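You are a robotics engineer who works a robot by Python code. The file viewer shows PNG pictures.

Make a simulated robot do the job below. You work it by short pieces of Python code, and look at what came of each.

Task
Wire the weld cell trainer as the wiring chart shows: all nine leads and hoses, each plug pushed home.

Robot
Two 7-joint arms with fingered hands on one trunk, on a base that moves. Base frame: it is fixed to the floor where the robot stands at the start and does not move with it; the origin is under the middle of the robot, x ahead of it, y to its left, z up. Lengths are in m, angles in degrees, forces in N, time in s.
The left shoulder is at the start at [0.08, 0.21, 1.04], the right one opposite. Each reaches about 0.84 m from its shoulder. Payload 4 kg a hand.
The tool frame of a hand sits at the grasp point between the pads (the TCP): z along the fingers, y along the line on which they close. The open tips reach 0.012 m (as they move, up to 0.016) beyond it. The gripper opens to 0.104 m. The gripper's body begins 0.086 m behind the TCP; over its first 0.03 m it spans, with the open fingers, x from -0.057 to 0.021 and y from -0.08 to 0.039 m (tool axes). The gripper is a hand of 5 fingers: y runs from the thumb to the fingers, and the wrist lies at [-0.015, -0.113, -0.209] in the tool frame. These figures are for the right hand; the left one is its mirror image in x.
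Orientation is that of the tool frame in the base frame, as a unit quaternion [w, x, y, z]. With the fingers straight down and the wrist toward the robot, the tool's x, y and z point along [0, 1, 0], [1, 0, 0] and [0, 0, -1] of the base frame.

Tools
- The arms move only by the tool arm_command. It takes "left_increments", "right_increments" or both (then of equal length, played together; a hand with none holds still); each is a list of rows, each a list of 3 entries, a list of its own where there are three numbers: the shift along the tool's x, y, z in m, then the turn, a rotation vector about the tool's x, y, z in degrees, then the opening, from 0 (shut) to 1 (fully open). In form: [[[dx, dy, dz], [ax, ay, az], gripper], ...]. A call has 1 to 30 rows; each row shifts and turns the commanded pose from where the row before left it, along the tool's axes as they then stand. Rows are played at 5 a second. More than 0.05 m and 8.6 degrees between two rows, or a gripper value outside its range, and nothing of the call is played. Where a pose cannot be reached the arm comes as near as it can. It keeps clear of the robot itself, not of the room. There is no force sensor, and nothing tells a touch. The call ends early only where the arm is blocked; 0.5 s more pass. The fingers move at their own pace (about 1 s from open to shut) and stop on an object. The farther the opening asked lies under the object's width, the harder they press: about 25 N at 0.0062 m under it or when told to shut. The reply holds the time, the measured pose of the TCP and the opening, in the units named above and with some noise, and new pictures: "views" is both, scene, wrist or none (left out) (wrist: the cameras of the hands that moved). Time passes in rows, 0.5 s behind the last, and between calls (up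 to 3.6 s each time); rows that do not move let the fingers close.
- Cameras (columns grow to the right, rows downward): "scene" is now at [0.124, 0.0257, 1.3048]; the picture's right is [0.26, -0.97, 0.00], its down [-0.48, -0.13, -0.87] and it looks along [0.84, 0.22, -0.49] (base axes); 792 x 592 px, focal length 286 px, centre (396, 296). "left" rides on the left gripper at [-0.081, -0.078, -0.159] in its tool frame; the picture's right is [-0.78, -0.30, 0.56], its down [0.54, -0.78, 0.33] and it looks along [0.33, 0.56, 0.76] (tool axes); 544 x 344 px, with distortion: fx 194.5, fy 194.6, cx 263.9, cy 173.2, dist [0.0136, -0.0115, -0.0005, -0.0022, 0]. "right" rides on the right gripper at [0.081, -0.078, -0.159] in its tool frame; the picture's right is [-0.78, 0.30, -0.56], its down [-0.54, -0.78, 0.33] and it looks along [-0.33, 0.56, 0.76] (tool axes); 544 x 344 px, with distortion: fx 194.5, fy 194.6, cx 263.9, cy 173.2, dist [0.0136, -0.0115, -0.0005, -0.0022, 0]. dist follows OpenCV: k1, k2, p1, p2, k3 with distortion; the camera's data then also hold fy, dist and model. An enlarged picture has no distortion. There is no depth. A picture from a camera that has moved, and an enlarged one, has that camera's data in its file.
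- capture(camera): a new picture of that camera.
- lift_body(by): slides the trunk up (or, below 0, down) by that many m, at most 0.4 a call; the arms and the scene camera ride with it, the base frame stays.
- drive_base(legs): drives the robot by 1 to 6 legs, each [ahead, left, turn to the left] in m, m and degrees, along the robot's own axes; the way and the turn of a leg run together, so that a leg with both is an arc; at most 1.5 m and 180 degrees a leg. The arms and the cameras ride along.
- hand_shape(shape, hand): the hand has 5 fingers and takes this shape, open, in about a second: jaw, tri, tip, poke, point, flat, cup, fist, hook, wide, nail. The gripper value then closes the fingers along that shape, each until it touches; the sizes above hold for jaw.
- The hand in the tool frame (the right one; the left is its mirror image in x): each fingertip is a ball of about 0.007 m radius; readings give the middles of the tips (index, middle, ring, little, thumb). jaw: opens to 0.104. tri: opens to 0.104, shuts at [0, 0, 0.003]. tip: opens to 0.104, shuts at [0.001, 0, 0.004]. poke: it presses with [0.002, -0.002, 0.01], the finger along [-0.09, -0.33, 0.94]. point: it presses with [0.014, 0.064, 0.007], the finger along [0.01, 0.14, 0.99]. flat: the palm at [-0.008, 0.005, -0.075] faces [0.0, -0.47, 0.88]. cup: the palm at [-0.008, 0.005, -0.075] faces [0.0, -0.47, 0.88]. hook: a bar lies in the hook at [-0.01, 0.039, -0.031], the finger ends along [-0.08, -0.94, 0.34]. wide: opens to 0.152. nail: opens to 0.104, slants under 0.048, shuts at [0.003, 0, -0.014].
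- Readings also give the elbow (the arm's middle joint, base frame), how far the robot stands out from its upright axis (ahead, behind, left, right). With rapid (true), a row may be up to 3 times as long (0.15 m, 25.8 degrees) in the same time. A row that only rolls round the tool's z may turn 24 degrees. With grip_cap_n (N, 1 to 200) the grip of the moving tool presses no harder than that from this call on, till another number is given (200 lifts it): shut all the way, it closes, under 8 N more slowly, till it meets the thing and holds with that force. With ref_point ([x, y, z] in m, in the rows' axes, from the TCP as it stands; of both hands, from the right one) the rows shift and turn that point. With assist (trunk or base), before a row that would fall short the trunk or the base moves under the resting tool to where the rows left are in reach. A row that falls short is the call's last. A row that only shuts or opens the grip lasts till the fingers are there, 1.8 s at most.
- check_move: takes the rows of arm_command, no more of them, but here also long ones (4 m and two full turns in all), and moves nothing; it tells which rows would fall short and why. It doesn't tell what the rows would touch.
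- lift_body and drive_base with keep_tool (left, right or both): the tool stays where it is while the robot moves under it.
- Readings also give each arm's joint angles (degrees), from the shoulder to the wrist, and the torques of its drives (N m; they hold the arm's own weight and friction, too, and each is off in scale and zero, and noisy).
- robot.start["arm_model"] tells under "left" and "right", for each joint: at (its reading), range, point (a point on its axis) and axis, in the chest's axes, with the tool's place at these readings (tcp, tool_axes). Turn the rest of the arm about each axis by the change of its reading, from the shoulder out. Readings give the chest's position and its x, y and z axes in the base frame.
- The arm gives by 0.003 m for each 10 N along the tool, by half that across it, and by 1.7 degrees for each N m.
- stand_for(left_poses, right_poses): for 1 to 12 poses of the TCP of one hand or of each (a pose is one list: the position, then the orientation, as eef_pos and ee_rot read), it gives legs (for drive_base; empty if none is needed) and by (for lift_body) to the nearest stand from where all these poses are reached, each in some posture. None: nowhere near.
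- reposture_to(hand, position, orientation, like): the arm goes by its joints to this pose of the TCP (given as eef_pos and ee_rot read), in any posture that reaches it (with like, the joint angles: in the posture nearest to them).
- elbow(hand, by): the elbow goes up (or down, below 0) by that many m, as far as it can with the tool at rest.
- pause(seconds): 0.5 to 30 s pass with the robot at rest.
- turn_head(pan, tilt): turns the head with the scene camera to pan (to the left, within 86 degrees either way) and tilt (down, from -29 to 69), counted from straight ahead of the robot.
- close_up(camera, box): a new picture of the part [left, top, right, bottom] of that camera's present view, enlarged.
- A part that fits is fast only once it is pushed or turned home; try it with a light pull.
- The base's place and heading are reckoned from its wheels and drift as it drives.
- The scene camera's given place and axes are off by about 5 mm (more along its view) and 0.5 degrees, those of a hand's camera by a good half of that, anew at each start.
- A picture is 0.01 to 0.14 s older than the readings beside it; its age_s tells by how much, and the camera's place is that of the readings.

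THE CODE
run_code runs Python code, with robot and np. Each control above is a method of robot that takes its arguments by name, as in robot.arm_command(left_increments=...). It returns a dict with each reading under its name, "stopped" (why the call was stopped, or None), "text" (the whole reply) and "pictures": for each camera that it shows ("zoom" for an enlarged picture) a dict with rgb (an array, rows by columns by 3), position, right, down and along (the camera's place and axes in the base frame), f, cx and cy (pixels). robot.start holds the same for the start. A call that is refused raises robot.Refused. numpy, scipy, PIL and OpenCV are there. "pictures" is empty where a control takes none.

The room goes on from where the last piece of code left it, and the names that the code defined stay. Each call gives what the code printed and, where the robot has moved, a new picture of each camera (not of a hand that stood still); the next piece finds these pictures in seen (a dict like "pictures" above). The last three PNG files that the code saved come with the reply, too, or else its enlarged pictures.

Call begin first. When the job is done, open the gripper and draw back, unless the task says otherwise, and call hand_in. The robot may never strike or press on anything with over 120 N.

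Request:
begin()

```text
The code runs in /workdir/runs/start0.
time_s: 0.0
left_eef_pos: [0.4663, 0.3269, 1.1145]
left_ee_rot: [0.0, 0.707, 0.707, -0.001]
left_grip_width: 0.1039
left_shape: jaw
left_fingertips: [[-0.0065, 0.0586, 0.0039], [0.0115, 0.0596, 0.0044], [0.028, 0.0598, 0.0007], [0.0428, 0.0573, -0.0191], [0.0001, -0.059, 0.0019]]
left_joint angles: [55.9, 99.8, -32.4, 85.5, 75.1, -115.4, 23.0]
left_joint torques: [0.26, 9.8, 5.39, -0.77, -0.41, 0.5, 0.2]
left_elbow: [0.2395, 0.4607, 1.0747]
right_eef_pos: [0.5052, -0.1316, 1.0374]
right_ee_rot: [0.0, 0.707, 0.707, 0.0]
right_grip_width: 0.1036
right_shape: jaw
right_fingertips: [[0.0055, 0.0576, 0.0037], [-0.0121, 0.0586, 0.0042], [-0.0279, 0.0595, 0.0], [-0.0426, 0.0568, -0.0186], [-0.0001, -0.059, 0.0019]]
right_joint angles: [-42.1, 86.1, 35.4, 94.5, -58.7, -115.4, -29.4]
right_joint torques: [-1.35, 11.36, -3.64, -0.95, 0.48, 0.71, 0.03]
right_elbow: [0.2955, -0.0014, 1.0049]
trunk travel left (down, up): [-0.415, 0.425]
robot x, y, heading: [0.0009, 0.0043, 0.3]
stands out: [0.582, 0.27, 0.536, 0.3]
chest position: [0.0029, 0.0018, 1.0395]
chest axes: [[1.0, 0.0, -0.0026], [0.0, 1.0, -0.0014], [0.0026, 0.0014, 1.0]]
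head pan, tilt: [14.8, 29.5]
at 0 s; pictures: scene, right, left
```

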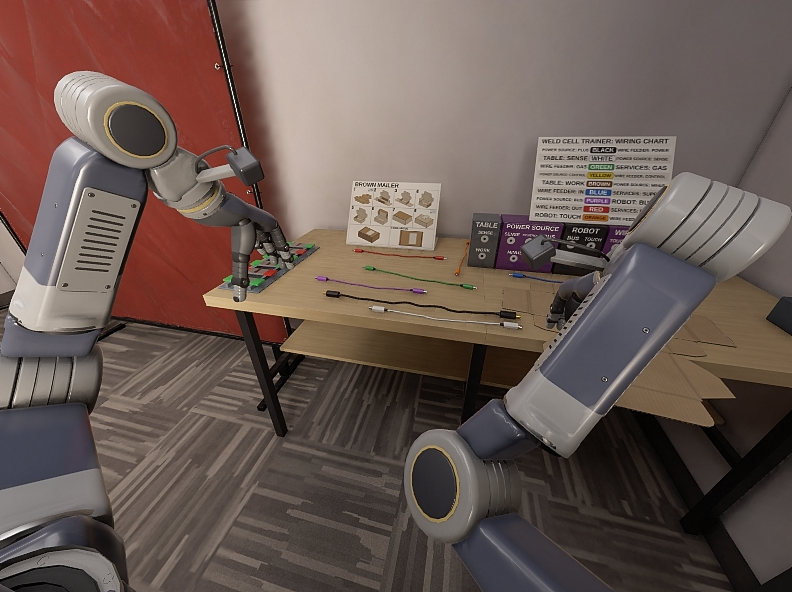

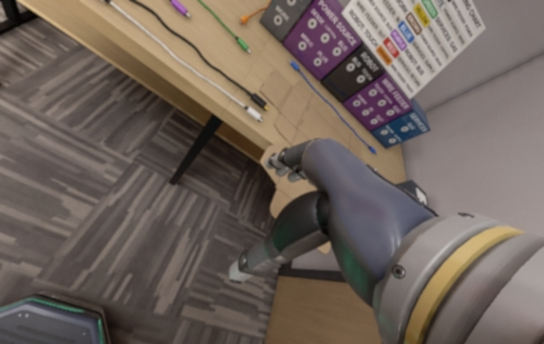

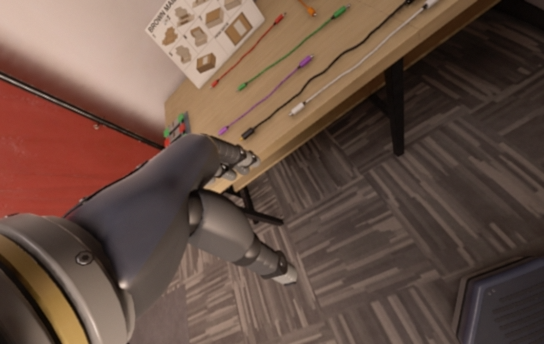

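```python
import json
print({k:v for k,v in robot.start.items() if k not in ('pictures','text')})
from PIL import Image
def save(p,name):
    Image.fromarray(p['rgb']).save(name)
r=robot.close_up(camera='scene',box=[510,120,700,240])
print(r['text'])
z=r['pictures']['zoom']; print({k:v for k,v in z.items() if k!='rgb'}, z['rgb'].shape)
save(z,'chart.png')
```

```text
{'stopped': None, 'time_s': 0.0, 'left_eef_pos': [0.4663, 0.3269, 1.1145], 'left_ee_rot': [0.0, 0.707, 0.707, -0.001], 'left_grip_width': 0.1039, 'left_shape': 'jaw', 'left_fingertips': [[-0.0065, 0.0586, 0.0039], [0.0115, 0.0596, 0.0044], [0.028, 0.0598, 0.0007], [0.0428, 0.0573, -0.0191], [0.0001, -0.059, 0.0019]], 'left_joint angles': [55.9, 99.8, -32.4, 85.5, 75.1, -115.4, 23.0], 'left_joint torques': [0.26, 9.8, 5.39, -0.77, -0.41, 0.5, 0.2], 'left_elbow': [0.2395, 0.4607, 1.0747], 'right_eef_pos': [0.5052, -0.1316, 1.0374], 'right_ee_rot': [0.0, 0.707, 0.707, 0.0], 'right_grip_width': 0.1036, 'right_shape': 'jaw', 'right_fingertips': [[0.0055, 0.0576, 0.0037], [-0.0121, 0.0586, 0.0042], [-0.0279, 0.0595, 0.0], [-0.0426, 0.0568, -0.0186], [-0.0001, -0.059, 0.0019]], 'right_joint angles': [-42.1, 86.1, 35.4, 94.5, -58.7, -115.4, -29.4], 'right_joint torques': [-1.35, 11.36, -3.64, -0.95, 0.48, 0.71, 0.03], 'right_elbow': [0.2955, -0.0014, 1.0049], 'trunk travel left (down, up)': [-0.415, 0.425], 'robot x, y, heading': [0.0009, 0.0043, 0.3], 'stands out': [0.582, 0.27, 0.536, 0.3], 'chest position': [0.0029, 0.0018, 1.0395], 'chest axes': [[1.0, 0.0, -0.0026], [0.0, 1.0, -0.0014], [0.0026, 0.0014, 1.0]], 'head pan, tilt': [14.8, 29.5], 'arm_model': {'left': {'at': [55.91, 99.79, -32.37, 85.52, 75.13, -115.36, 23.03], 'range': [[-107.0, 107.0], [-66.0, 124.0], [-147.0, 147.0], [2.0, 147.0], [-164.0, 164.0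], [-115.0, 115.0], [-172.0, 172.0]], 'point': [[0.0771, 0.2085, 0.0706], [0.0773, 0.2086, 0.0006], [0.1269, 0.282, 0.0161], [0.2356, 0.4617, 0.0357], [0.2638, 0.4107, 0.1145], [0.346, 0.3383, 0.2866], [0.3884, 0.3384, 0.2309]], 'axis': [[-0.0026, -0.0014, 1.0], [0.8282, -0.5605, 0.0014], [-0.5519, -0.8159, -0.1725], [0.7518, -0.3973, -0.5262], [-0.4028, 0.355, -0.8436], [-0.3115, -0.9199, -0.2384], [-0.6052, -0.0014, 0.7961]], 'slides': [False, False, False, False, False, False, False], 'tcp': [0.4604, 0.3237, 0.0779], 'tool_axes': [[0.0, 1.0, 0.0018], [1.0, -0.0001, 0.0042], [0.0042, 0.0018, -1.0]]}, 'right': {'at': [-42.07, 86.09, 35.36, 94.52, -58.72, -115.39, -29.39], 'range': [[-107.0, 107.0], [-66.0, 124.0], [-147.0, 147.0], [2.0, 147.0], [-164.0, 164.0], [-115.0, 115.0], [-172.0, 172.0]], 'point': [[0.0771, -0.2115, 0.07], [0.0773, -0.2114, 0.0], [0.1439, -0.1512, -0.0059], [0.291, -0.003, -0.0359], [0.3108, -0.0584, 0.0426], [0.3857, -0.1492, 0.2092], [0.428, -0.1491, 0.1535]], 'axis': [[0.0026, 0.0014, -1.0], [0.67, -0.7423, 0.0008], [0.7408, 0.6686, -0.0653], [0.5186, -0.631, -0.5769], [0.3672, -0.445, 0.8168], [-0.3906, -0.8707, -0.2987], [0.6051, 0.0017, -0.7961]], 'slides': [False, False, False, False, False, False, False], 'tcp': [0.5, -0.1337, 0.0005], 'tool_axes': [[-0.0002, 1.0, 0.002], [1.0, 0.0002, 0.0042], [0.0042, 0.002, -1.0]]}}}
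4.17 times; it has an f, cx and cy of its own
{'position': array([0.124 , 0.0257, 1.3048]), 'right': array([ 2.556e-01, -9.668e-01,  6.000e-04]), 'down': array([-0.4783, -0.127 , -0.869 ]), 'along': array([ 0.8402,  0.2218, -0.4949]), 'f': 1192.8, 'cx': -475.2, 'cy': 779.5, 'age_s': 0.042} (592, 792, 3)
at 0 s; pictures: chart.png
```

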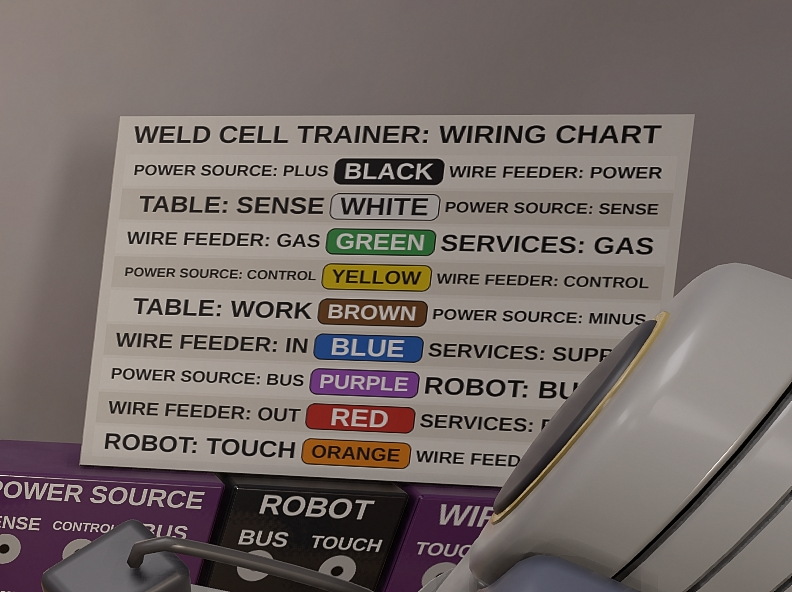

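```python
from scipy.spatial.transform import Rotation as Rot
import cv2
S={'last':robot.start}
def q2R(q): return Rot.from_quat([q[1],q[2],q[3],q[0]]).as_matrix()
def R2q(R):
    q=Rot.from_matrix(R).as_quat(); return [float(q[3]),float(q[0]),float(q[1]),float(q[2])]
def upd(r):
    if 'left_eef_pos' in r: S['last']=r
    return r
def pose(h):
    r=S['last']; return np.array(r[h+'_eef_pos']), q2R(r[h+'_ee_rot'])
def brief(r=None):
    r=r or S['last']
    for k in ['stopped','time_s','robot x, y, heading','chest position','head pan, tilt']:
        print(k, r.get(k), end='; ')
    print()
    for h in ['left','right']:
        print(h, r[h+'_eef_pos'], r[h+'_ee_rot'], 'w',r[h+'_grip_width'], r[h+'_shape'],'q',r[h+'_joint angles'],'elb',r[h+'_elbow'])
G={'left':1.0,'right':1.0}
def rows_to(p0,R0,p1,R1,g,step=0.04,astep=7.5,nmin=1):
    dR=Rot.from_matrix(R0.T@R1).as_rotvec()
    n=int(max(nmin,np.ceil(np.linalg.norm(p1-p0)/step),np.ceil(np.degrees(np.linalg.norm(dR))/astep)))
    rows=[];R=R0.copy()
    for i in range(n):
        d=R.T@((p1-p0)/n)
        rows.append([d.tolist(),np.degrees(dR/n).tolist(),float(g)])
        R=R@Rot.from_rotvec(dR/n).as_matrix()
    return rows
Rdown=np.array([[0,1,0],[1,0,0],[0,0,-1.]])
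p,R=pose('right')
rows=rows_to(p,R,np.array([0.38,-0.45,1.05]),R,1)
print(robot.check_move(right_increments=rows)['text'])
```

```text
right hand would fall short: row 9 (row 9: the arm would meet the robot's body; short by 0.007 m and 0.0 degrees; another posture of the arm reaches the last pose; with assist the robot looks for a place from which the rows are in reach)
right fingertips at the last pose, as now bent (base frame): [[0.437, -0.445, 1.048], [0.438, -0.462, 1.047], [0.438, -0.479, 1.051], [0.436, -0.494, 1.07], [0.32, -0.451, 1.049]]
at 0 s; pictures: scene
```

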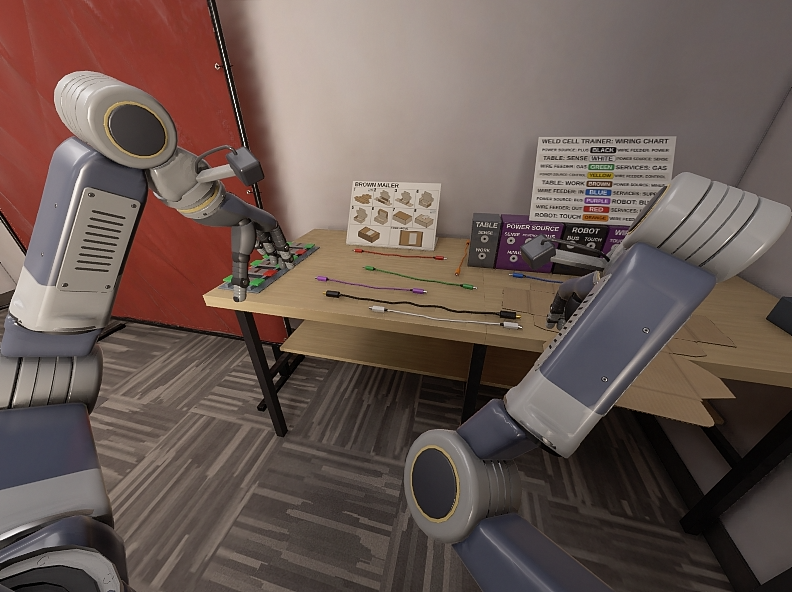

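```python
AM=robot.start['arm_model']
def chest(r=None):
    r=r or S['last']
    return np.array(r['chest position']), np.array(r['chest axes']).T
def fk_c(h,q,full=False):
    m=AM[h]; T=np.eye(4); pts=[];axs=[]
    for i in range(7):
        a=np.array(m['axis'][i]); a=a/np.linalg.norm(a); p=np.array(m['point'][i])
        pts.append(T[:3,:3]@p+T[:3,3]); axs.append(T[:3,:3]@a)
        Ri=Rot.from_rotvec(a*np.radians(q[i]-m['at'][i])).as_matrix()
        Ti=np.eye(4);Ti[:3,:3]=Ri;Ti[:3,3]=p-Ri@p
        T=T@Ti
    p=T[:3,:3]@np.array(m['tcp'])+T[:3,3]; R=T[:3,:3]@np.array(m['tool_axes']).T
    if full: return p,R,np.array(pts),np.array(axs)
    return p,R
def fk(h,q,ch=None):
    c,C=ch or chest(); p,R,pts,axs=fk_c(h,q,True)
    return c+C@p, C@R, c+pts@C.T
for h in ['left','right']:
    print(fk(h,robot.start[h+'_joint angles']))
    print(np.round(fk_c(h,[0]*7,True)[2],3), np.round(fk_c(h,[0]*7,True)[3],2), np.round(fk_c(h,[0]*7)[0],3), np.round(fk_c(h,[0]*7)[1],2))
```

```text
(array([0.4634758 , 0.32577297, 1.1156153 ]), array([[-2.81882807e-04,  1.00001196e+00,  6.73834724e-04],
       [ 1.00000169e+00,  1.92196014e-04,  1.31769101e-03],
       [ 1.31749169e-03,  6.74263324e-04, -1.00001370e+00]]), array([[0.08018356, 0.21039884, 1.10960764],
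       [0.08020156, 0.21040084, 1.03960698],
       [0.12985318, 0.28381166, 1.05489073],
       [0.2386258 , 0.46352152, 1.07399865],
       [0.2670726 , 0.41262111, 1.15277467],
       [0.34980772, 0.34044068, 1.32471119],
       [0.39201119, 0.34052607, 1.26886176]]))
[[ 0.077  0.208  0.071]
 [ 0.077  0.209  0.001]
 [ 0.078  0.209 -0.089]
 [ 0.058  0.209 -0.299]
 [ 0.078  0.209 -0.395]
 [ 0.079  0.209 -0.599]
 [ 0.079  0.21  -0.669]] [[-0. -0.  1.]
 [ 0. -1. -0.]
 [-0. -0.  1.]
 [-0. -1. -0.]
 [-0. -0.  1.]
 [-0. -1. -0.]
 [-0. -0.  1.]] [ 0.044  0.195 -0.835] [[ 0.   0.8 -0.6]
 [ 1.   0.   0. ]
 [ 0.  -0.6 -0.8]]
(array([ 0.50289159, -0.13157555,  1.03877314]), array([[-0.00134801,  1.00001076,  0.00104434],
       [ 1.00000143,  0.00135886,  0.00114698],
       [ 0.0011464 ,  0.00104549, -1.00001398]]), array([[ 8.01820000e-02, -2.09602000e-01,  1.10959564e+00],
       [ 8.01999990e-02, -2.09599991e-01,  1.03959498e+00],
       [ 1.46753929e-01, -1.49372675e-01,  1.03345321e+00],
       [ 2.93695061e-01, -1.12532171e-03,  1.00290763e+00],
       [ 3.13780427e-01, -5.64374291e-02,  1.08139746e+00],
       [ 3.89267845e-01, -1.47028560e-01,  1.24784671e+00],
       [ 4.31391990e-01, -1.46927471e-01,  1.19201325e+00]]))
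[[ 0.077 -0.212  0.07 ]
 [ 0.077 -0.211 -0.   ]
 [ 0.078 -0.211 -0.09 ]
 [ 0.058 -0.211 -0.3  ]
 [ 0.078 -0.211 -0.396]
 [ 0.079 -0.211 -0.6  ]
 [ 0.079 -0.211 -0.67 ]] [[ 0.  0. -1.]
 [-0. -1. -0.]
 [ 0.  0. -1.]
 [-0. -1. -0.]
 [ 0.  0. -1.]
 [-0. -1. -0.]
 [ 0.  0. -1.]] [ 0.044 -0.195 -0.835] [[ 0.   0.8 -0.6]
 [ 1.   0.   0. ]
 [ 0.  -0.6 -0.8]]
at 0 s; pictures: none, as the robot has not moved
```

```python
from scipy.optimize import least_squares
def ik(h,p,R,seed,ch=None,w=0.002):
    c,C=ch or chest()
    pc=C.T@(np.array(p)-c); Rc=C.T@R
    rg=np.array(AM[h]['range']); seed=np.clip(np.array(seed,float),rg[:,0]+1,rg[:,1]-1)
    def f(q):
        pp,RR=fk_c(h,q)
        return np.r_[(pp-pc),0.2*Rot.from_matrix(Rc.T@RR).as_rotvec(),w*np.radians(q-seed)]
    s=least_squares(f,seed,bounds=(rg[:,0]+0.5,rg[:,1]-0.5),x_scale=50,max_nfev=60)
    e=f(s.x)
    return s.x,np.linalg.norm(e[:3]),np.degrees(np.linalg.norm(e[3:6])/0.2)
def Rz(a): return Rot.from_euler('z',a,degrees=True).as_matrix()
def Ry(a): return Rot.from_euler('y',a,degrees=True).as_matrix()
def Rx(a): return Rot.from_euler('x',a,degrees=True).as_matrix()
np.set_printoptions(precision=4,suppress=True,linewidth=160)
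Rt=Ry(-40)@Rdown
for seed in [[40,60,-30,90,60,-80,20],[10,20,0,90,0,-60,0]]:
    q,e,a=ik('right',[0.42,-0.42,0.92],Rt,seed); print(q,e,a,fk('right',q)[2][3])
r=robot.turn_head(pan=-15,tilt=28); upd(r)
```

```text
[ 72.854   22.2849 -12.025  121.8436  61.9671 -81.5309 -29.7663] 2.8700480458205054e-05 0.010647618706388319 [ 0.1044 -0.3023  0.7546]
[ 42.6235  23.3699  22.4346 121.8451  55.8143 -91.5041 -35.7968] 2.858101737251967e-05 0.010281949950999807 [ 0.1604 -0.2731  0.7569]
at 1 s; pictures: scene
```

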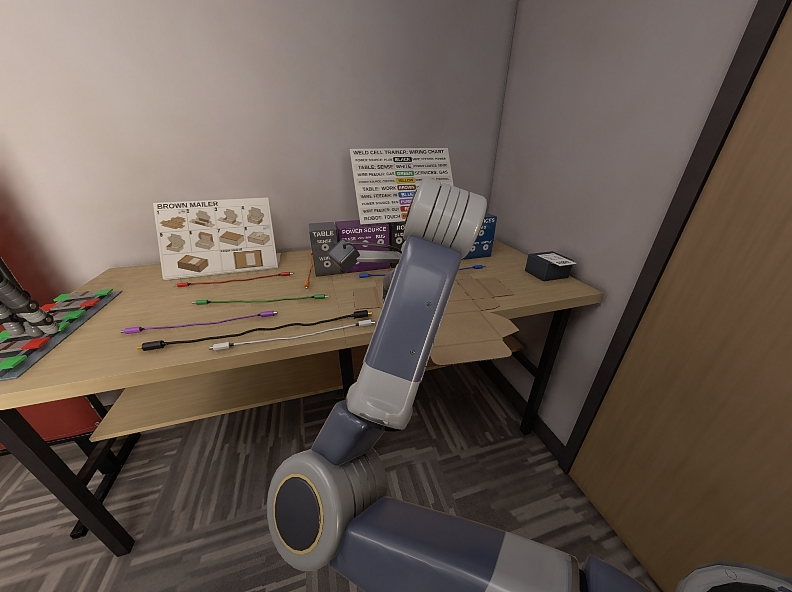

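```python
r=upd(robot.reposture_to(hand='right',position=[0.42,-0.42,0.92],orientation=R2q(Rt),like=[43,23,22,122,56,-91,-36])); brief()
q,e,a=ik('left',[0.42,0.42,0.92],Rt,[43,23,22,122,56,-91,-36]); print(q,e,a)
r=upd(robot.reposture_to(hand='left',position=[0.42,0.42,0.92],orientation=R2q(Rt),like=q.tolist())); brief()
```

```text
stopped None; time_s 4.4; robot x, y, heading [0.0009, 0.0043, 0.3]; chest position [0.0034, 0.0002, 1.0422]; head pan, tilt [-14.9, 27.9]; 
left [0.4658, 0.3255, 1.1136] [0.0, 0.707, 0.707, -0.001] w 0.1039 jaw q [56.0, 99.5, -32.4, 85.7, 75.1, -115.3, 23.1] elb [0.2389, 0.4652, 1.0722]
right [0.4205, -0.4197, 0.9194] [0.242, 0.664, 0.666, 0.241] w 0.1036 jaw q [5.8, 105.9, 108.3, 121.9, -32.4, -114.4, -123.8] elb [0.3648, -0.2199, 1.1265]
[ 43.071   22.6597  22.1097 121.6754  56.2373 -90.9557 -36.3024] 2.095085571278713e-07 9.679590374144932e-05
stopped None; time_s 9.7; robot x, y, heading [0.0009, 0.0043, 0.3]; chest position [0.0027, 0.0002, 1.0376]; head pan, tilt [-14.9, 27.9]; 
left [0.4195, 0.4203, 0.9193] [0.242, 0.663, 0.665, 0.242] w 0.1039 jaw q [5.8, 107.0, 108.1, 122.2, -33.3, -114.0, -123.9] elb [0.3691, 0.2186, 1.1334]
right [0.4201, -0.4201, 0.9196] [0.242, 0.664, 0.666, 0.241] w 0.1037 jaw q [5.8, 106.7, 107.9, 122.0, -33.2, -114.3, -123.8] elb [0.3661, -0.2208, 1.1307]
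at 10 s; pictures: scene, right, left
```

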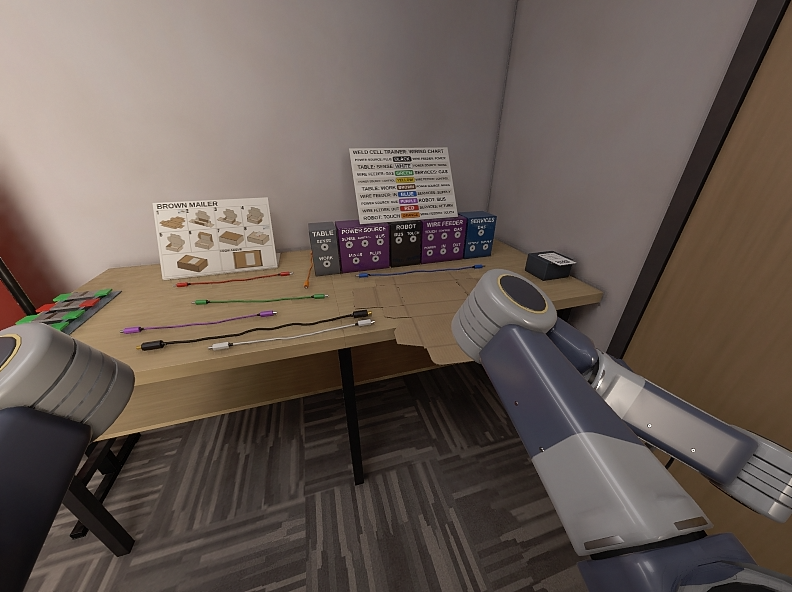

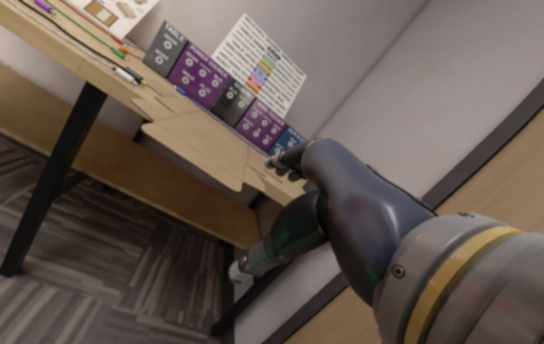

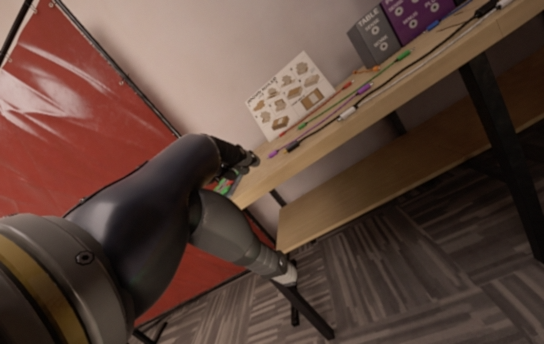

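```python
def zoom(box,name,cam='scene'):
    r=robot.close_up(camera=cam,box=[int(b) for b in box]); z=r['pictures']['zoom']; save(z,name); return z
z1=zoom([335,135,475,235],'a.png')
z2=zoom([300,195,500,305],'b.png')
z3=zoom([480,220,612,320],'c.png')
```

```text
at 10 s; pictures: a.png, b.png, c.png
```

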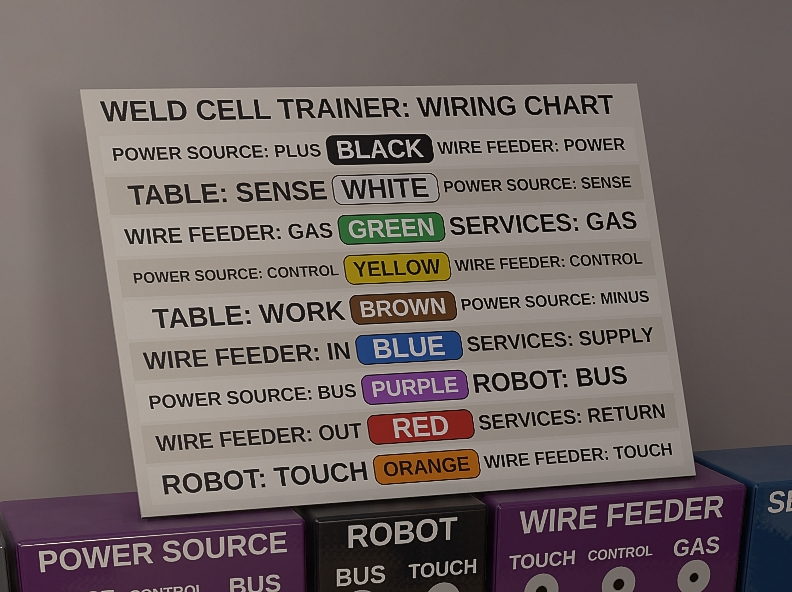

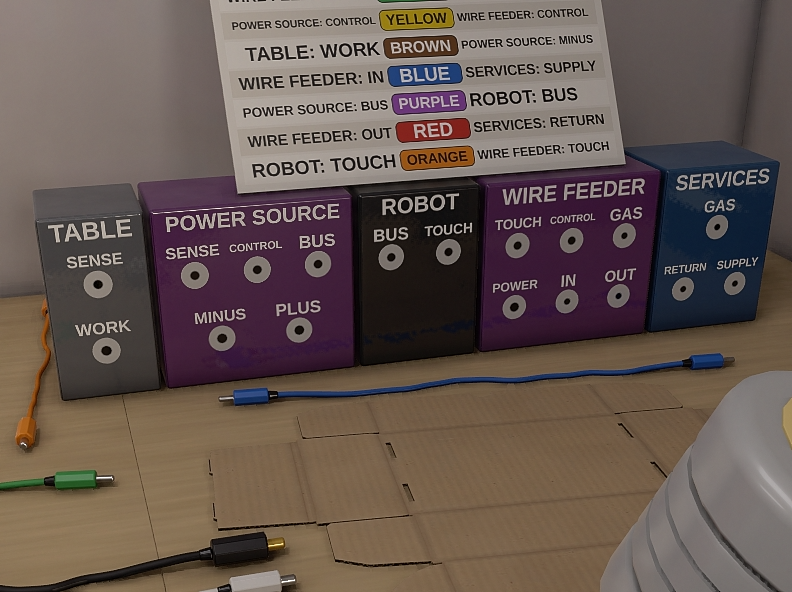

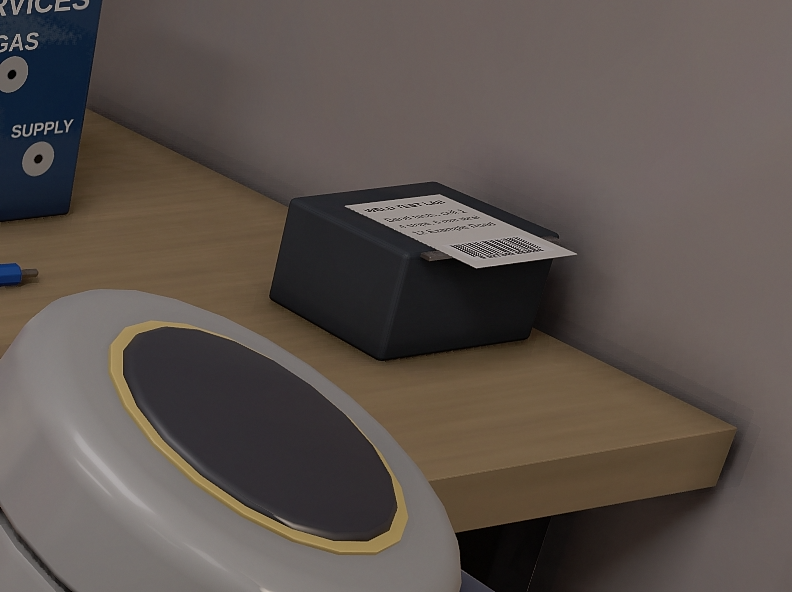

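```python
z1=zoom([100,190,400,400],'a.png')
z2=zoom([0,250,180,400],'b.png')
z3=zoom([60,330,460,500],'c.png')
```

```text
at 10 s; pictures: a.png, b.png, c.png
```

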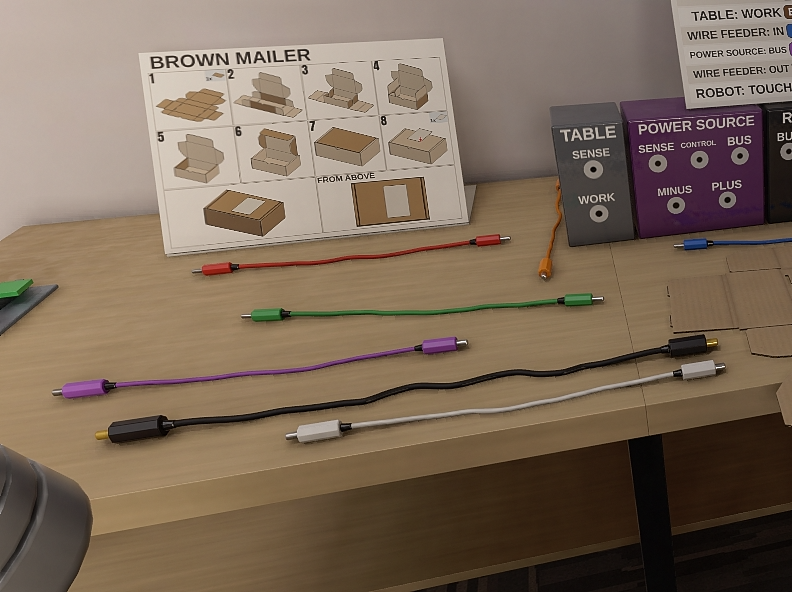

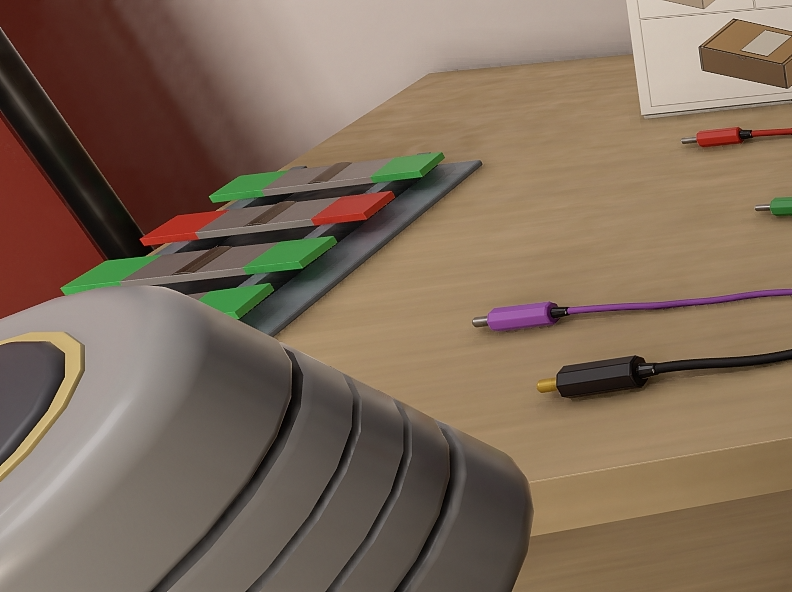

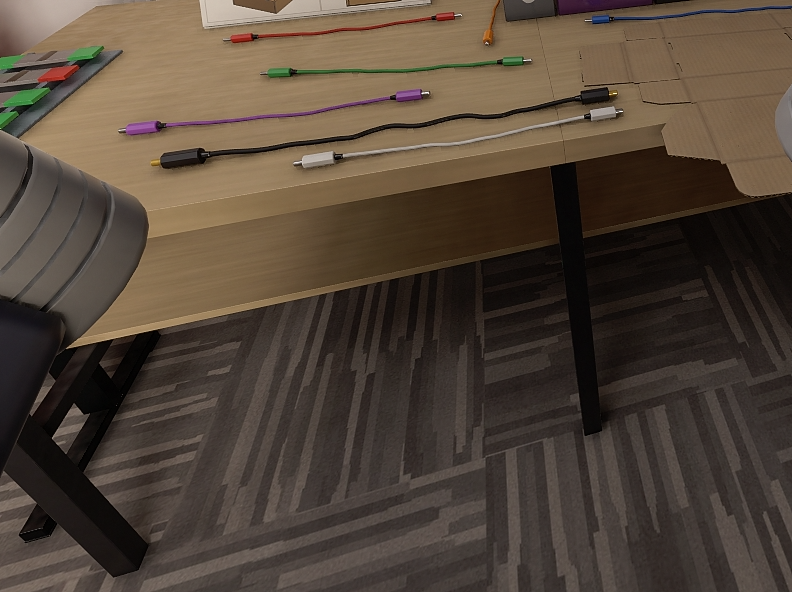

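```python
V=[]
V.append(seen['scene'])
r=upd(robot.lift_body(by=0.4)); brief()
r=upd(robot.turn_head(pan=-10,tilt=40)); V.append(r['pictures']['scene'])
```

```text
stopped None; time_s 15.1; robot x, y, heading [0.0009, 0.0043, 0.3]; chest position [0.0039, 0.0005, 1.438]; head pan, tilt [-14.9, 27.9]; 
left [0.4207, 0.4184, 1.3187] [0.242, 0.663, 0.665, 0.242] w 0.1039 jaw q [5.6, 106.7, 108.0, 122.3, -33.0, -114.2, -123.8] elb [0.3664, 0.2212, 1.5296]
right [0.4212, -0.4198, 1.3185] [0.241, 0.663, 0.666, 0.242] w 0.1037 jaw q [5.8, 106.7, 107.9, 122.0, -33.3, -114.3, -123.9] elb [0.3661, -0.2187, 1.5313]
at 16 s; pictures: scene, right, left
```

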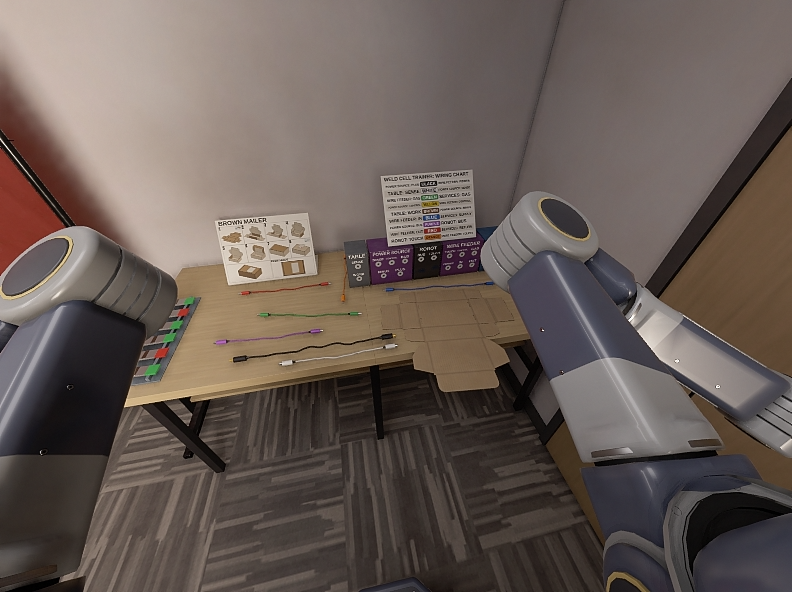

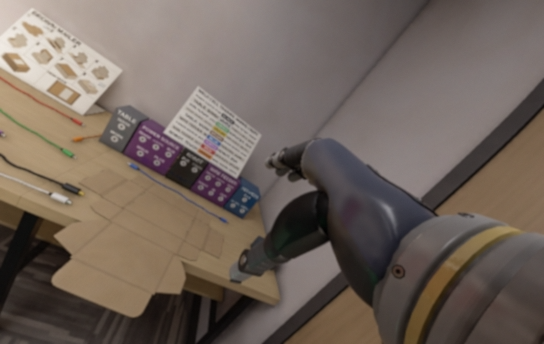

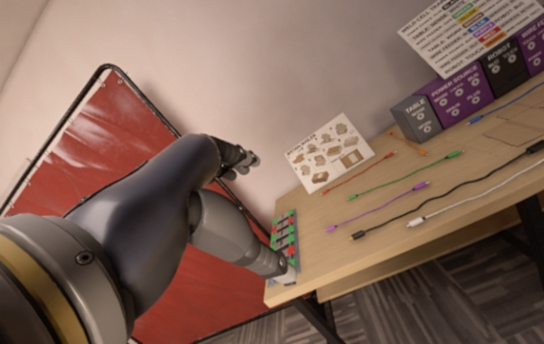

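```python
zA=zoom([300,220,500,370],'a.png')
r=upd(robot.turn_head(pan=80,tilt=35)); save(r['pictures']['scene'],'b.png')
r=upd(robot.turn_head(pan=-80,tilt=35)); save(r['pictures']['scene'],'c.png')
r=upd(robot.turn_head(pan=-10,tilt=40))
```

```text
at 23 s; pictures: scene, a.png, b.png, c.png
```

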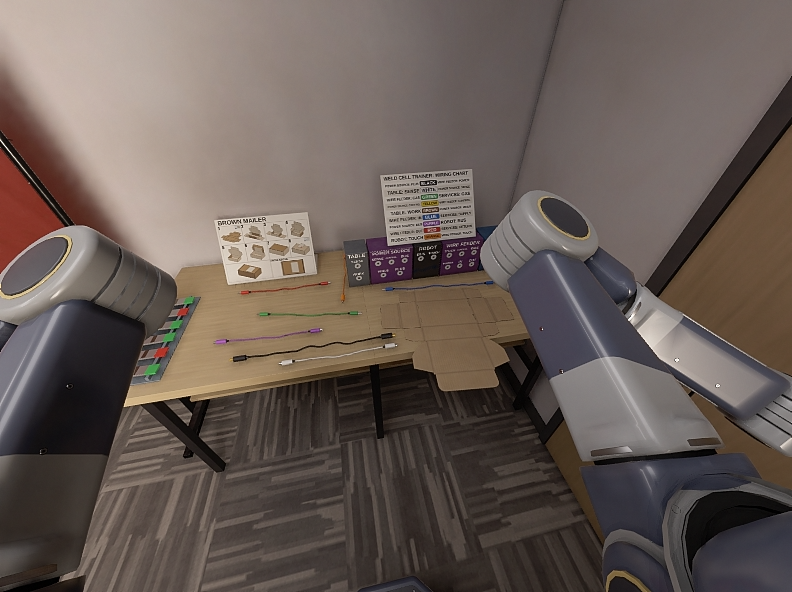

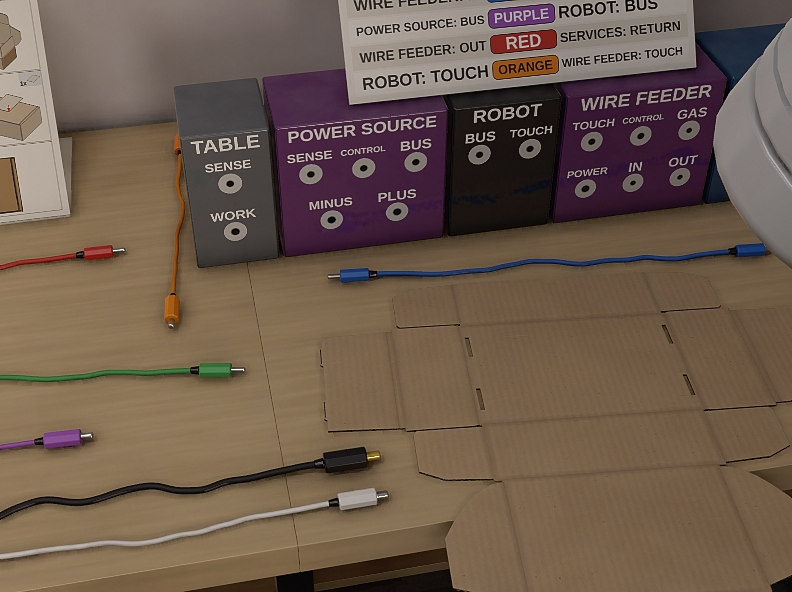

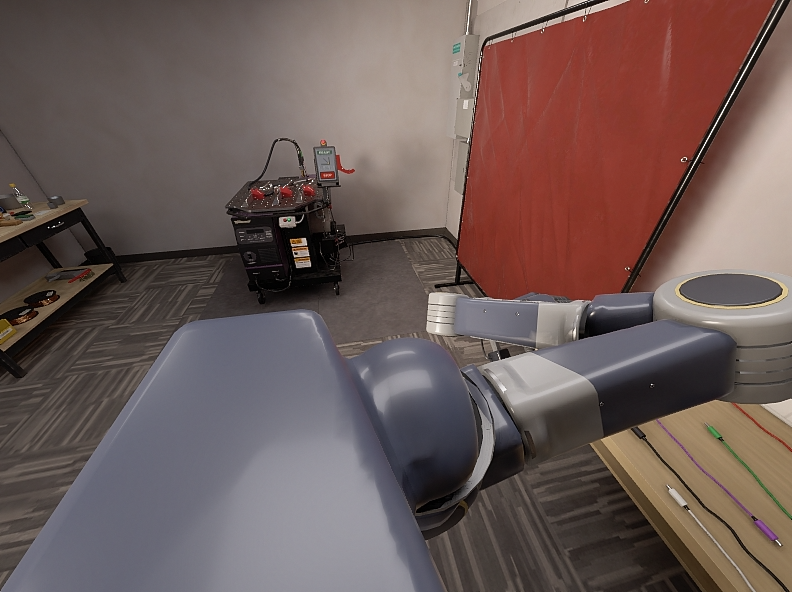

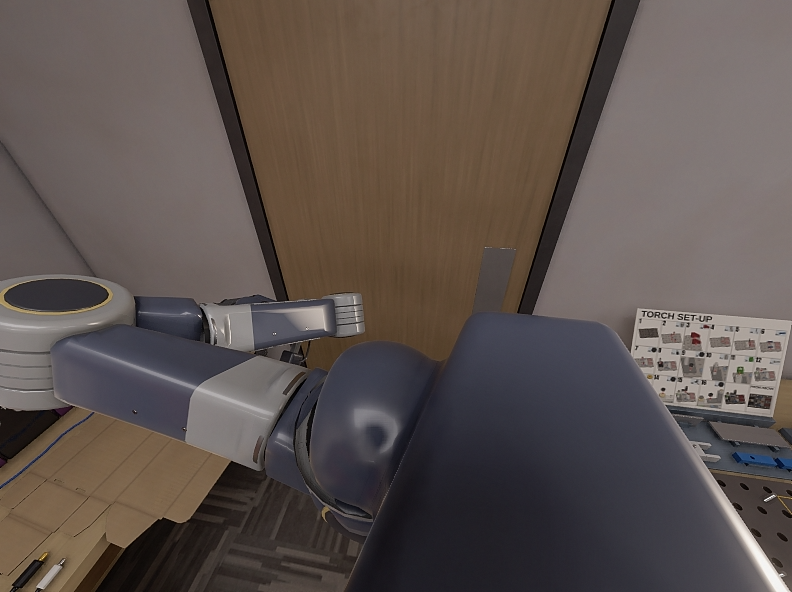

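```python
DIST=np.array([0.0136,-0.0115,-0.0005,-0.0022,0])
def ray(P,u,v):
    if 'dist' in P and P['dist'] is not None:
        K=np.array([[P['f'],0,P['cx']],[0,P.get('fy',P['f']),P['cy']],[0,0,1.]])
        x,y=cv2.undistortPoints(np.array([[[u,v]]],float),K,np.array(P['dist'],float))[0,0]
    else:
        x=(u-P['cx'])/P['f']; y=(v-P['cy'])/P['f']
    d=np.array(P['along'])+x*np.array(P['right'])+y*np.array(P['down'])
    return np.array(P['position']),d/np.linalg.norm(d)
def proj(P,X):
    X=np.atleast_2d(X)-np.array(P['position'])
    c=np.c_[X@np.array(P['right']),X@np.array(P['down']),X@np.array(P['along'])]
    if 'dist' in P and P['dist'] is not None:
        K=np.array([[P['f'],0,P['cx']],[0,P.get('fy',P['f']),P['cy']],[0,0,1.]])
        return cv2.projectPoints(c,np.zeros(3),np.zeros(3),K,np.array(P['dist'],float))[0][:,0]
    return np.c_[P['cx']+P['f']*c[:,0]/c[:,2],P['cy']+P['f']*c[:,1]/c[:,2]]
def tri(obs):
    A=np.zeros((3,3));b=np.zeros(3);rs=[ray(*o) for o in obs]
    for o,d in rs:
        M=np.eye(3)-np.outer(d,d);A+=M;b+=M@o
    X=np.linalg.solve(A,b)
    return X,[float(np.linalg.norm(np.cross(X-o,d))) for o,d in rs]
def onz(P,u,v,z):
    o,d=ray(P,u,v); return o+d*(z-o[2])/d[2]
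def onx(P,u,v,x):
    o,d=ray(P,u,v); return o+d*(x-o[0])/d[0]
# low view: reconstruct zoom b (box 300,195,500,305) from V[0]
P0=V[0]; print({k:v for k,v in P0.items() if k!='rgb'})
def lowz(u,v): return (P0,400+(u-396)/3.96,250+(v-296)/3.96)
pts={'T_sense':((98,284),(230,183)),'T_work':((106,350),(235,231)),'PS_bus':((317,263),(415,161)),'WF_out':((618,295),(679,176)),'WF_gas':((623,235),(689,130)),'T_bl':((62,400),(198,267)),'T_tl':((36,221),(177,113)),'T_tlb':((33,191),(174,86)),'bluetip':((219,400),(328,276)),'blacktip':((285,543),(381,455)),'ortip':((24,446),(171,326))}
for k,(a,b) in pts.items(): print(k,*tri([lowz(*a),(zA,*b)]))
```

```text
{'position': array([ 0.1244, -0.0243,  1.3063]), 'right': array([-0.2573, -0.9663,  0.0006]), 'down': array([-0.4546,  0.1205, -0.8825]), 'along': array([ 0.8527, -0.2274, -0.4703]), 'f': 286.1, 'cx': 396.0, 'cy': 296.0, 'age_s': 0.039}
T_sense [ 1.2052 -0.0324  0.9595] [7.006062048776523e-05, 7.006062048776259e-05]
T_work [ 1.204  -0.0325  0.8922] [0.00010778186943941173, 0.00010778186943943455]
PS_bus [ 1.2108 -0.2484  0.9613] [0.00025955811468511835, 0.00025955811468513076]
WF_out [ 1.2198 -0.589   0.895 ] [0.00010667837258968118, 0.00010667837259003295]
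WF_gas [ 1.218  -0.5878  0.9632] [0.0008783722624671909, 0.0008783722624672621]
T_bl [1.2065 0.0159 0.8428] [0.0001689550621374039, 0.0001689550621374223]
T_tl [1.3054 0.0197 0.9977] [0.0003433184276039546, 0.0003433184276039943]
T_tlb [1.3236 0.0193 1.0236] [0.0001145554889238586, 0.00011455548892388207]
bluetip [ 1.1577 -0.1349  0.8467] [0.00034230392411059986, 0.00034230392411049686]
blacktip [ 0.8621 -0.1462  0.8533] [0.0006825919180081678, 0.0006825919180081408]
ortip [1.0975 0.0508 0.8483] [6.717835799552798e-05, 6.71783579955658e-05]
at 23 s; pictures: none, as the robot has not moved
```

```python
ZT=0.841
P1=V[1]
for k,p in {'front-left':(125,405),'front mid':(372,360),'back-left':(182,267),'back mid':(330,252),'card front L':(440,390),'card front R':(497,386),'card back':(400,293),'card left':(380,320)}.items(): print(k,onz(P1,*p,ZT))
for k,p in {'front-right':(603,291),'back-right':(497,243),'printer':(544,280)}.items(): print(k,onz(P0,*p,ZT))
r=upd(robot.lift_body(by=-0.4))
r=upd(robot.lift_body(by=-0.25)); brief()
r=upd(robot.turn_head(pan=-5,tilt=20)); V.append(r['pictures']['scene'])
```

```text
front-left [0.7316 0.7459 0.841 ]
front mid [ 0.7703 -0.0416  0.841 ]
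back-left [1.5347 0.8692 0.841 ]
back mid [1.5525 0.1089 0.841 ]
card front L [ 0.6105 -0.2493  0.841 ]
card front R [ 0.5919 -0.4412  0.841 ]
card back [ 1.1285 -0.2118  0.841 ]
card left [ 0.9686 -0.097   0.841 ]
front-right [ 0.815  -0.9751  0.841 ]
back-right [ 1.4084 -0.921   0.841 ]
printer [ 0.9485 -0.8362  0.841 ]
stopped None; time_s 31.8; robot x, y, heading [0.0009, 0.0043, 0.3]; chest position [0.0024, -0.0012, 0.7895]; head pan, tilt [-10.0, 40.0]; 
left [0.4198, 0.4195, 0.6704] [0.242, 0.664, 0.664, 0.243] w 0.1039 jaw q [5.7, 106.7, 108.3, 122.2, -32.9, -114.1, -124.0] elb [0.3651, 0.2194, 0.8833]
right [0.4191, -0.4192, 0.6709] [0.242, 0.664, 0.666, 0.241] w 0.1037 jaw q [5.8, 106.6, 108.2, 122.0, -33.1, -114.2, -124.1] elb [0.3674, -0.2207, 0.8803]
at 33 s; pictures: scene, right, left
```

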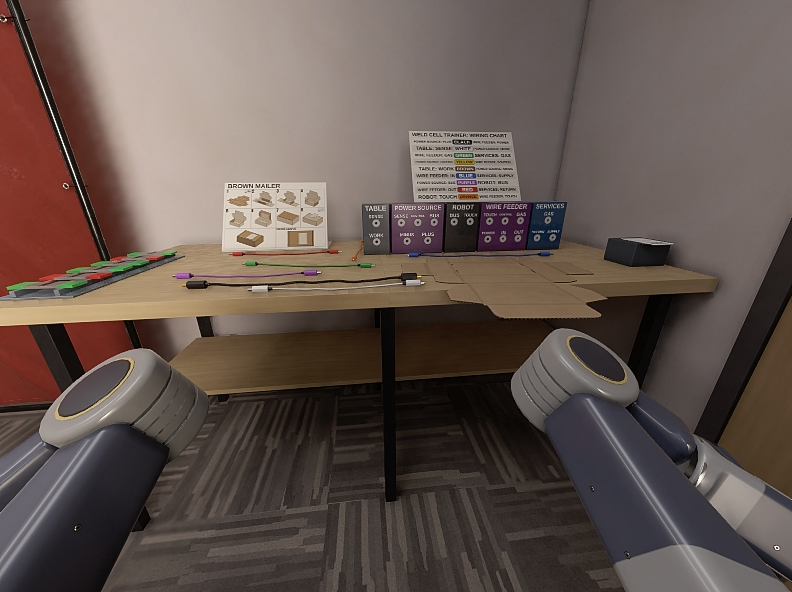

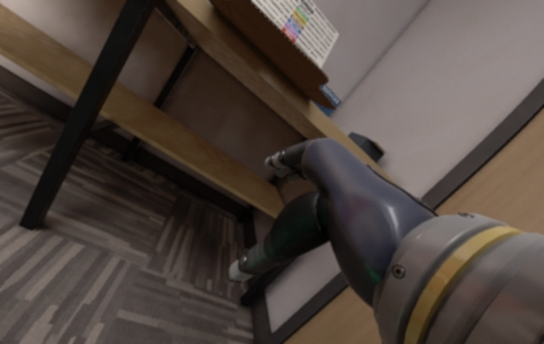

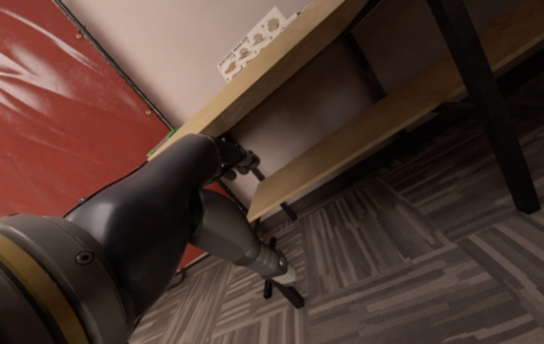

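```python
zlow=zoom([350,180,580,290],'a.png')
r=upd(robot.lift_body(by=0.4))
r=upd(robot.lift_body(by=0.26)); brief(); print(r['stands out'])
r=upd(robot.drive_base(legs=[[0.3,0.4,0]])); brief()
r=upd(robot.turn_head(pan=-15,tilt=40)); V.append(r['pictures']['scene'])
```

```text
stopped None; time_s 42.6; robot x, y, heading [0.0009, 0.0043, 0.3]; chest position [0.0052, 0.001, 1.4495]; head pan, tilt [-5.1, 20.0]; 
left [0.422, 0.4196, 1.3294] [0.241, 0.664, 0.665, 0.242] w 0.1039 jaw q [5.8, 106.5, 108.2, 122.2, -32.9, -114.3, -123.9] elb [0.3639, 0.2196, 1.5391]
right [0.4206, -0.419, 1.3281] [0.242, 0.664, 0.666, 0.241] w 0.1037 jaw q [5.9, 106.6, 108.2, 122.1, -33.2, -114.4, -124.2] elb [0.3663, -0.221, 1.5394]
[0.478, 0.27, 0.484, 0.485]
stopped None; time_s 46.2; robot x, y, heading [0.2939, 0.3874, 1.2]; chest position [0.2983, 0.3932, 1.4476]; head pan, tilt [-5.1, 20.0]; 
left [0.7069, 0.8195, 1.3295] [0.24, 0.657, 0.672, 0.244] w 0.1039 jaw q [5.8, 106.6, 108.1, 122.2, -33.0, -114.3, -123.9] elb [0.6556, 0.6188, 1.5413]
right [0.7237, -0.0209, 1.3307] [0.239, 0.657, 0.673, 0.243] w 0.1037 jaw q [5.9, 106.7, 108.0, 122.1, -33.3, -114.4, -124.0] elb [0.6653, 0.1787, 1.5441]
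at 47 s; pictures: scene, right, left, a.png
```

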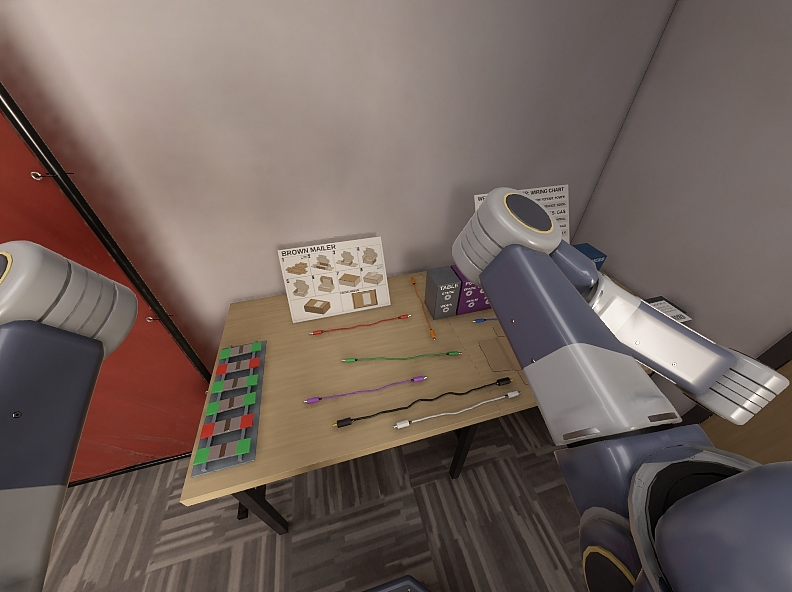

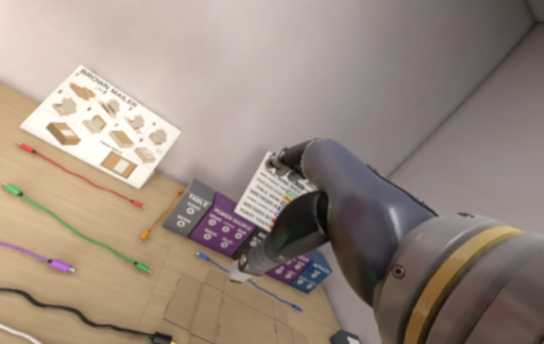

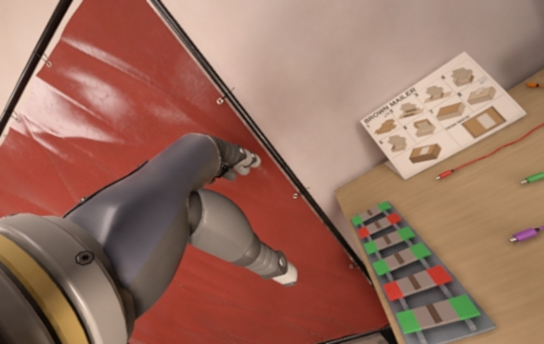

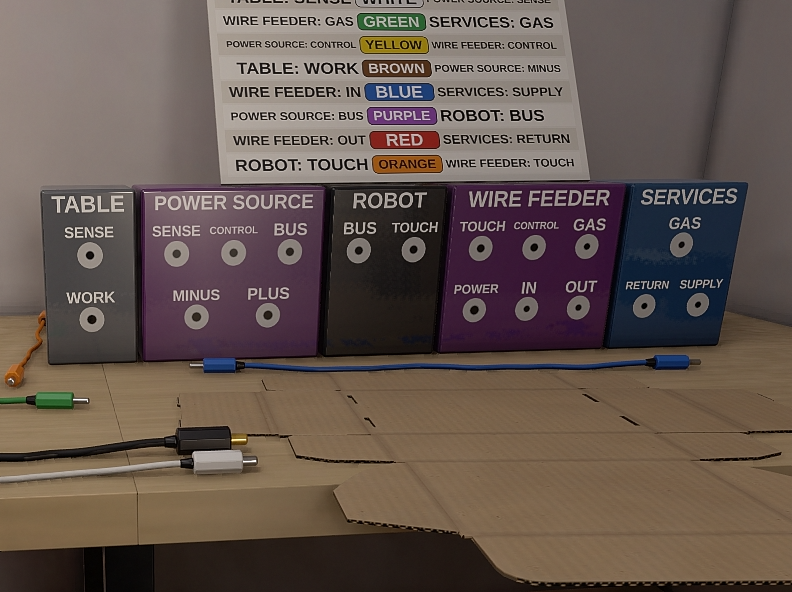

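```python
tgt=np.array([1.02,0.25,1.25]); Rt2=Ry(-25)@Rdown
for seed in [S['last']['right_joint angles'],[40,60,30,60,0,-60,0],[0,60,0,60,0,-60,0]]:
    q,e,a=ik('right',tgt,Rt2,seed); print(q,e,a,fk('right',q)[2][3])
p,R=pose('right')
rows=rows_to(p,R,tgt,Rt2,1)
print(robot.check_move(right_increments=rows)['text'])
```

```text
[-33.6059 106.6512 128.5936  73.1451 -33.3739 -21.2904 -99.3265] 3.9840443517516595e-05 0.022245298560536184 [0.6018 0.3558 1.5474]
[ -7.0436  46.2088   2.3481  73.1244  -7.8461 -57.5581   5.7498] 1.1835563365111227e-05 0.004942638339063685 [0.5781 0.2112 1.2274]
[ -4.8223  46.194   -1.3542  73.1252  -6.6944 -57.7614   7.6362] 7.623373465475067e-06 0.003215146645527377 [0.5791 0.2021 1.2273]
every row is in reach
right fingertips at the last pose, as now bent (base frame): [[1.073, 0.257, 1.274], [1.075, 0.24, 1.273], [1.073, 0.223, 1.277], [1.063, 0.208, 1.293], [0.967, 0.251, 1.225]]
at 47 s; pictures: scene
```

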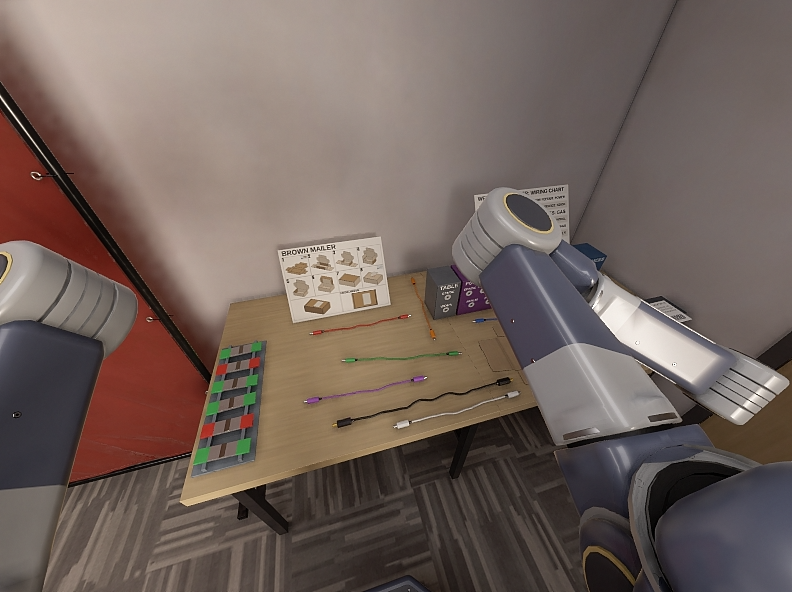

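```python
tgt=np.array([1.1,0.2,1.3])
q,e,a=ik('right',tgt,Rt2,[10,50,0,70,0,-60,0]); print(q,e,a)
r=upd(robot.reposture_to(hand='right',position=tgt.tolist(),orientation=R2q(Rt2),like=q.tolist())); brief()
```

```text
[  1.6215  65.0666  -2.152   48.2219   0.6446 -51.2788   1.4553] 1.683150405216974e-05 0.0026981816340534395
stopped None; time_s 51.7; robot x, y, heading [0.2939, 0.3874, 1.2]; chest position [0.2967, 0.3926, 1.4497]; head pan, tilt [-15.0, 40.0]; 
left [0.7063, 0.8203, 1.3294] [0.24, 0.657, 0.672, 0.244] w 0.1039 jaw q [6.0, 106.6, 108.1, 122.3, -33.0, -114.6, -124.0] elb [0.655, 0.6204, 1.5422]
right [1.099, 0.2006, 1.3021] [0.152, 0.691, 0.689, 0.153] w 0.1037 jaw q [1.3, 64.3, -0.7, 50.4, 0.2, -52.4, 0.7] elb [0.6405, 0.1832, 1.3011]
at 52 s; pictures: scene, right
```

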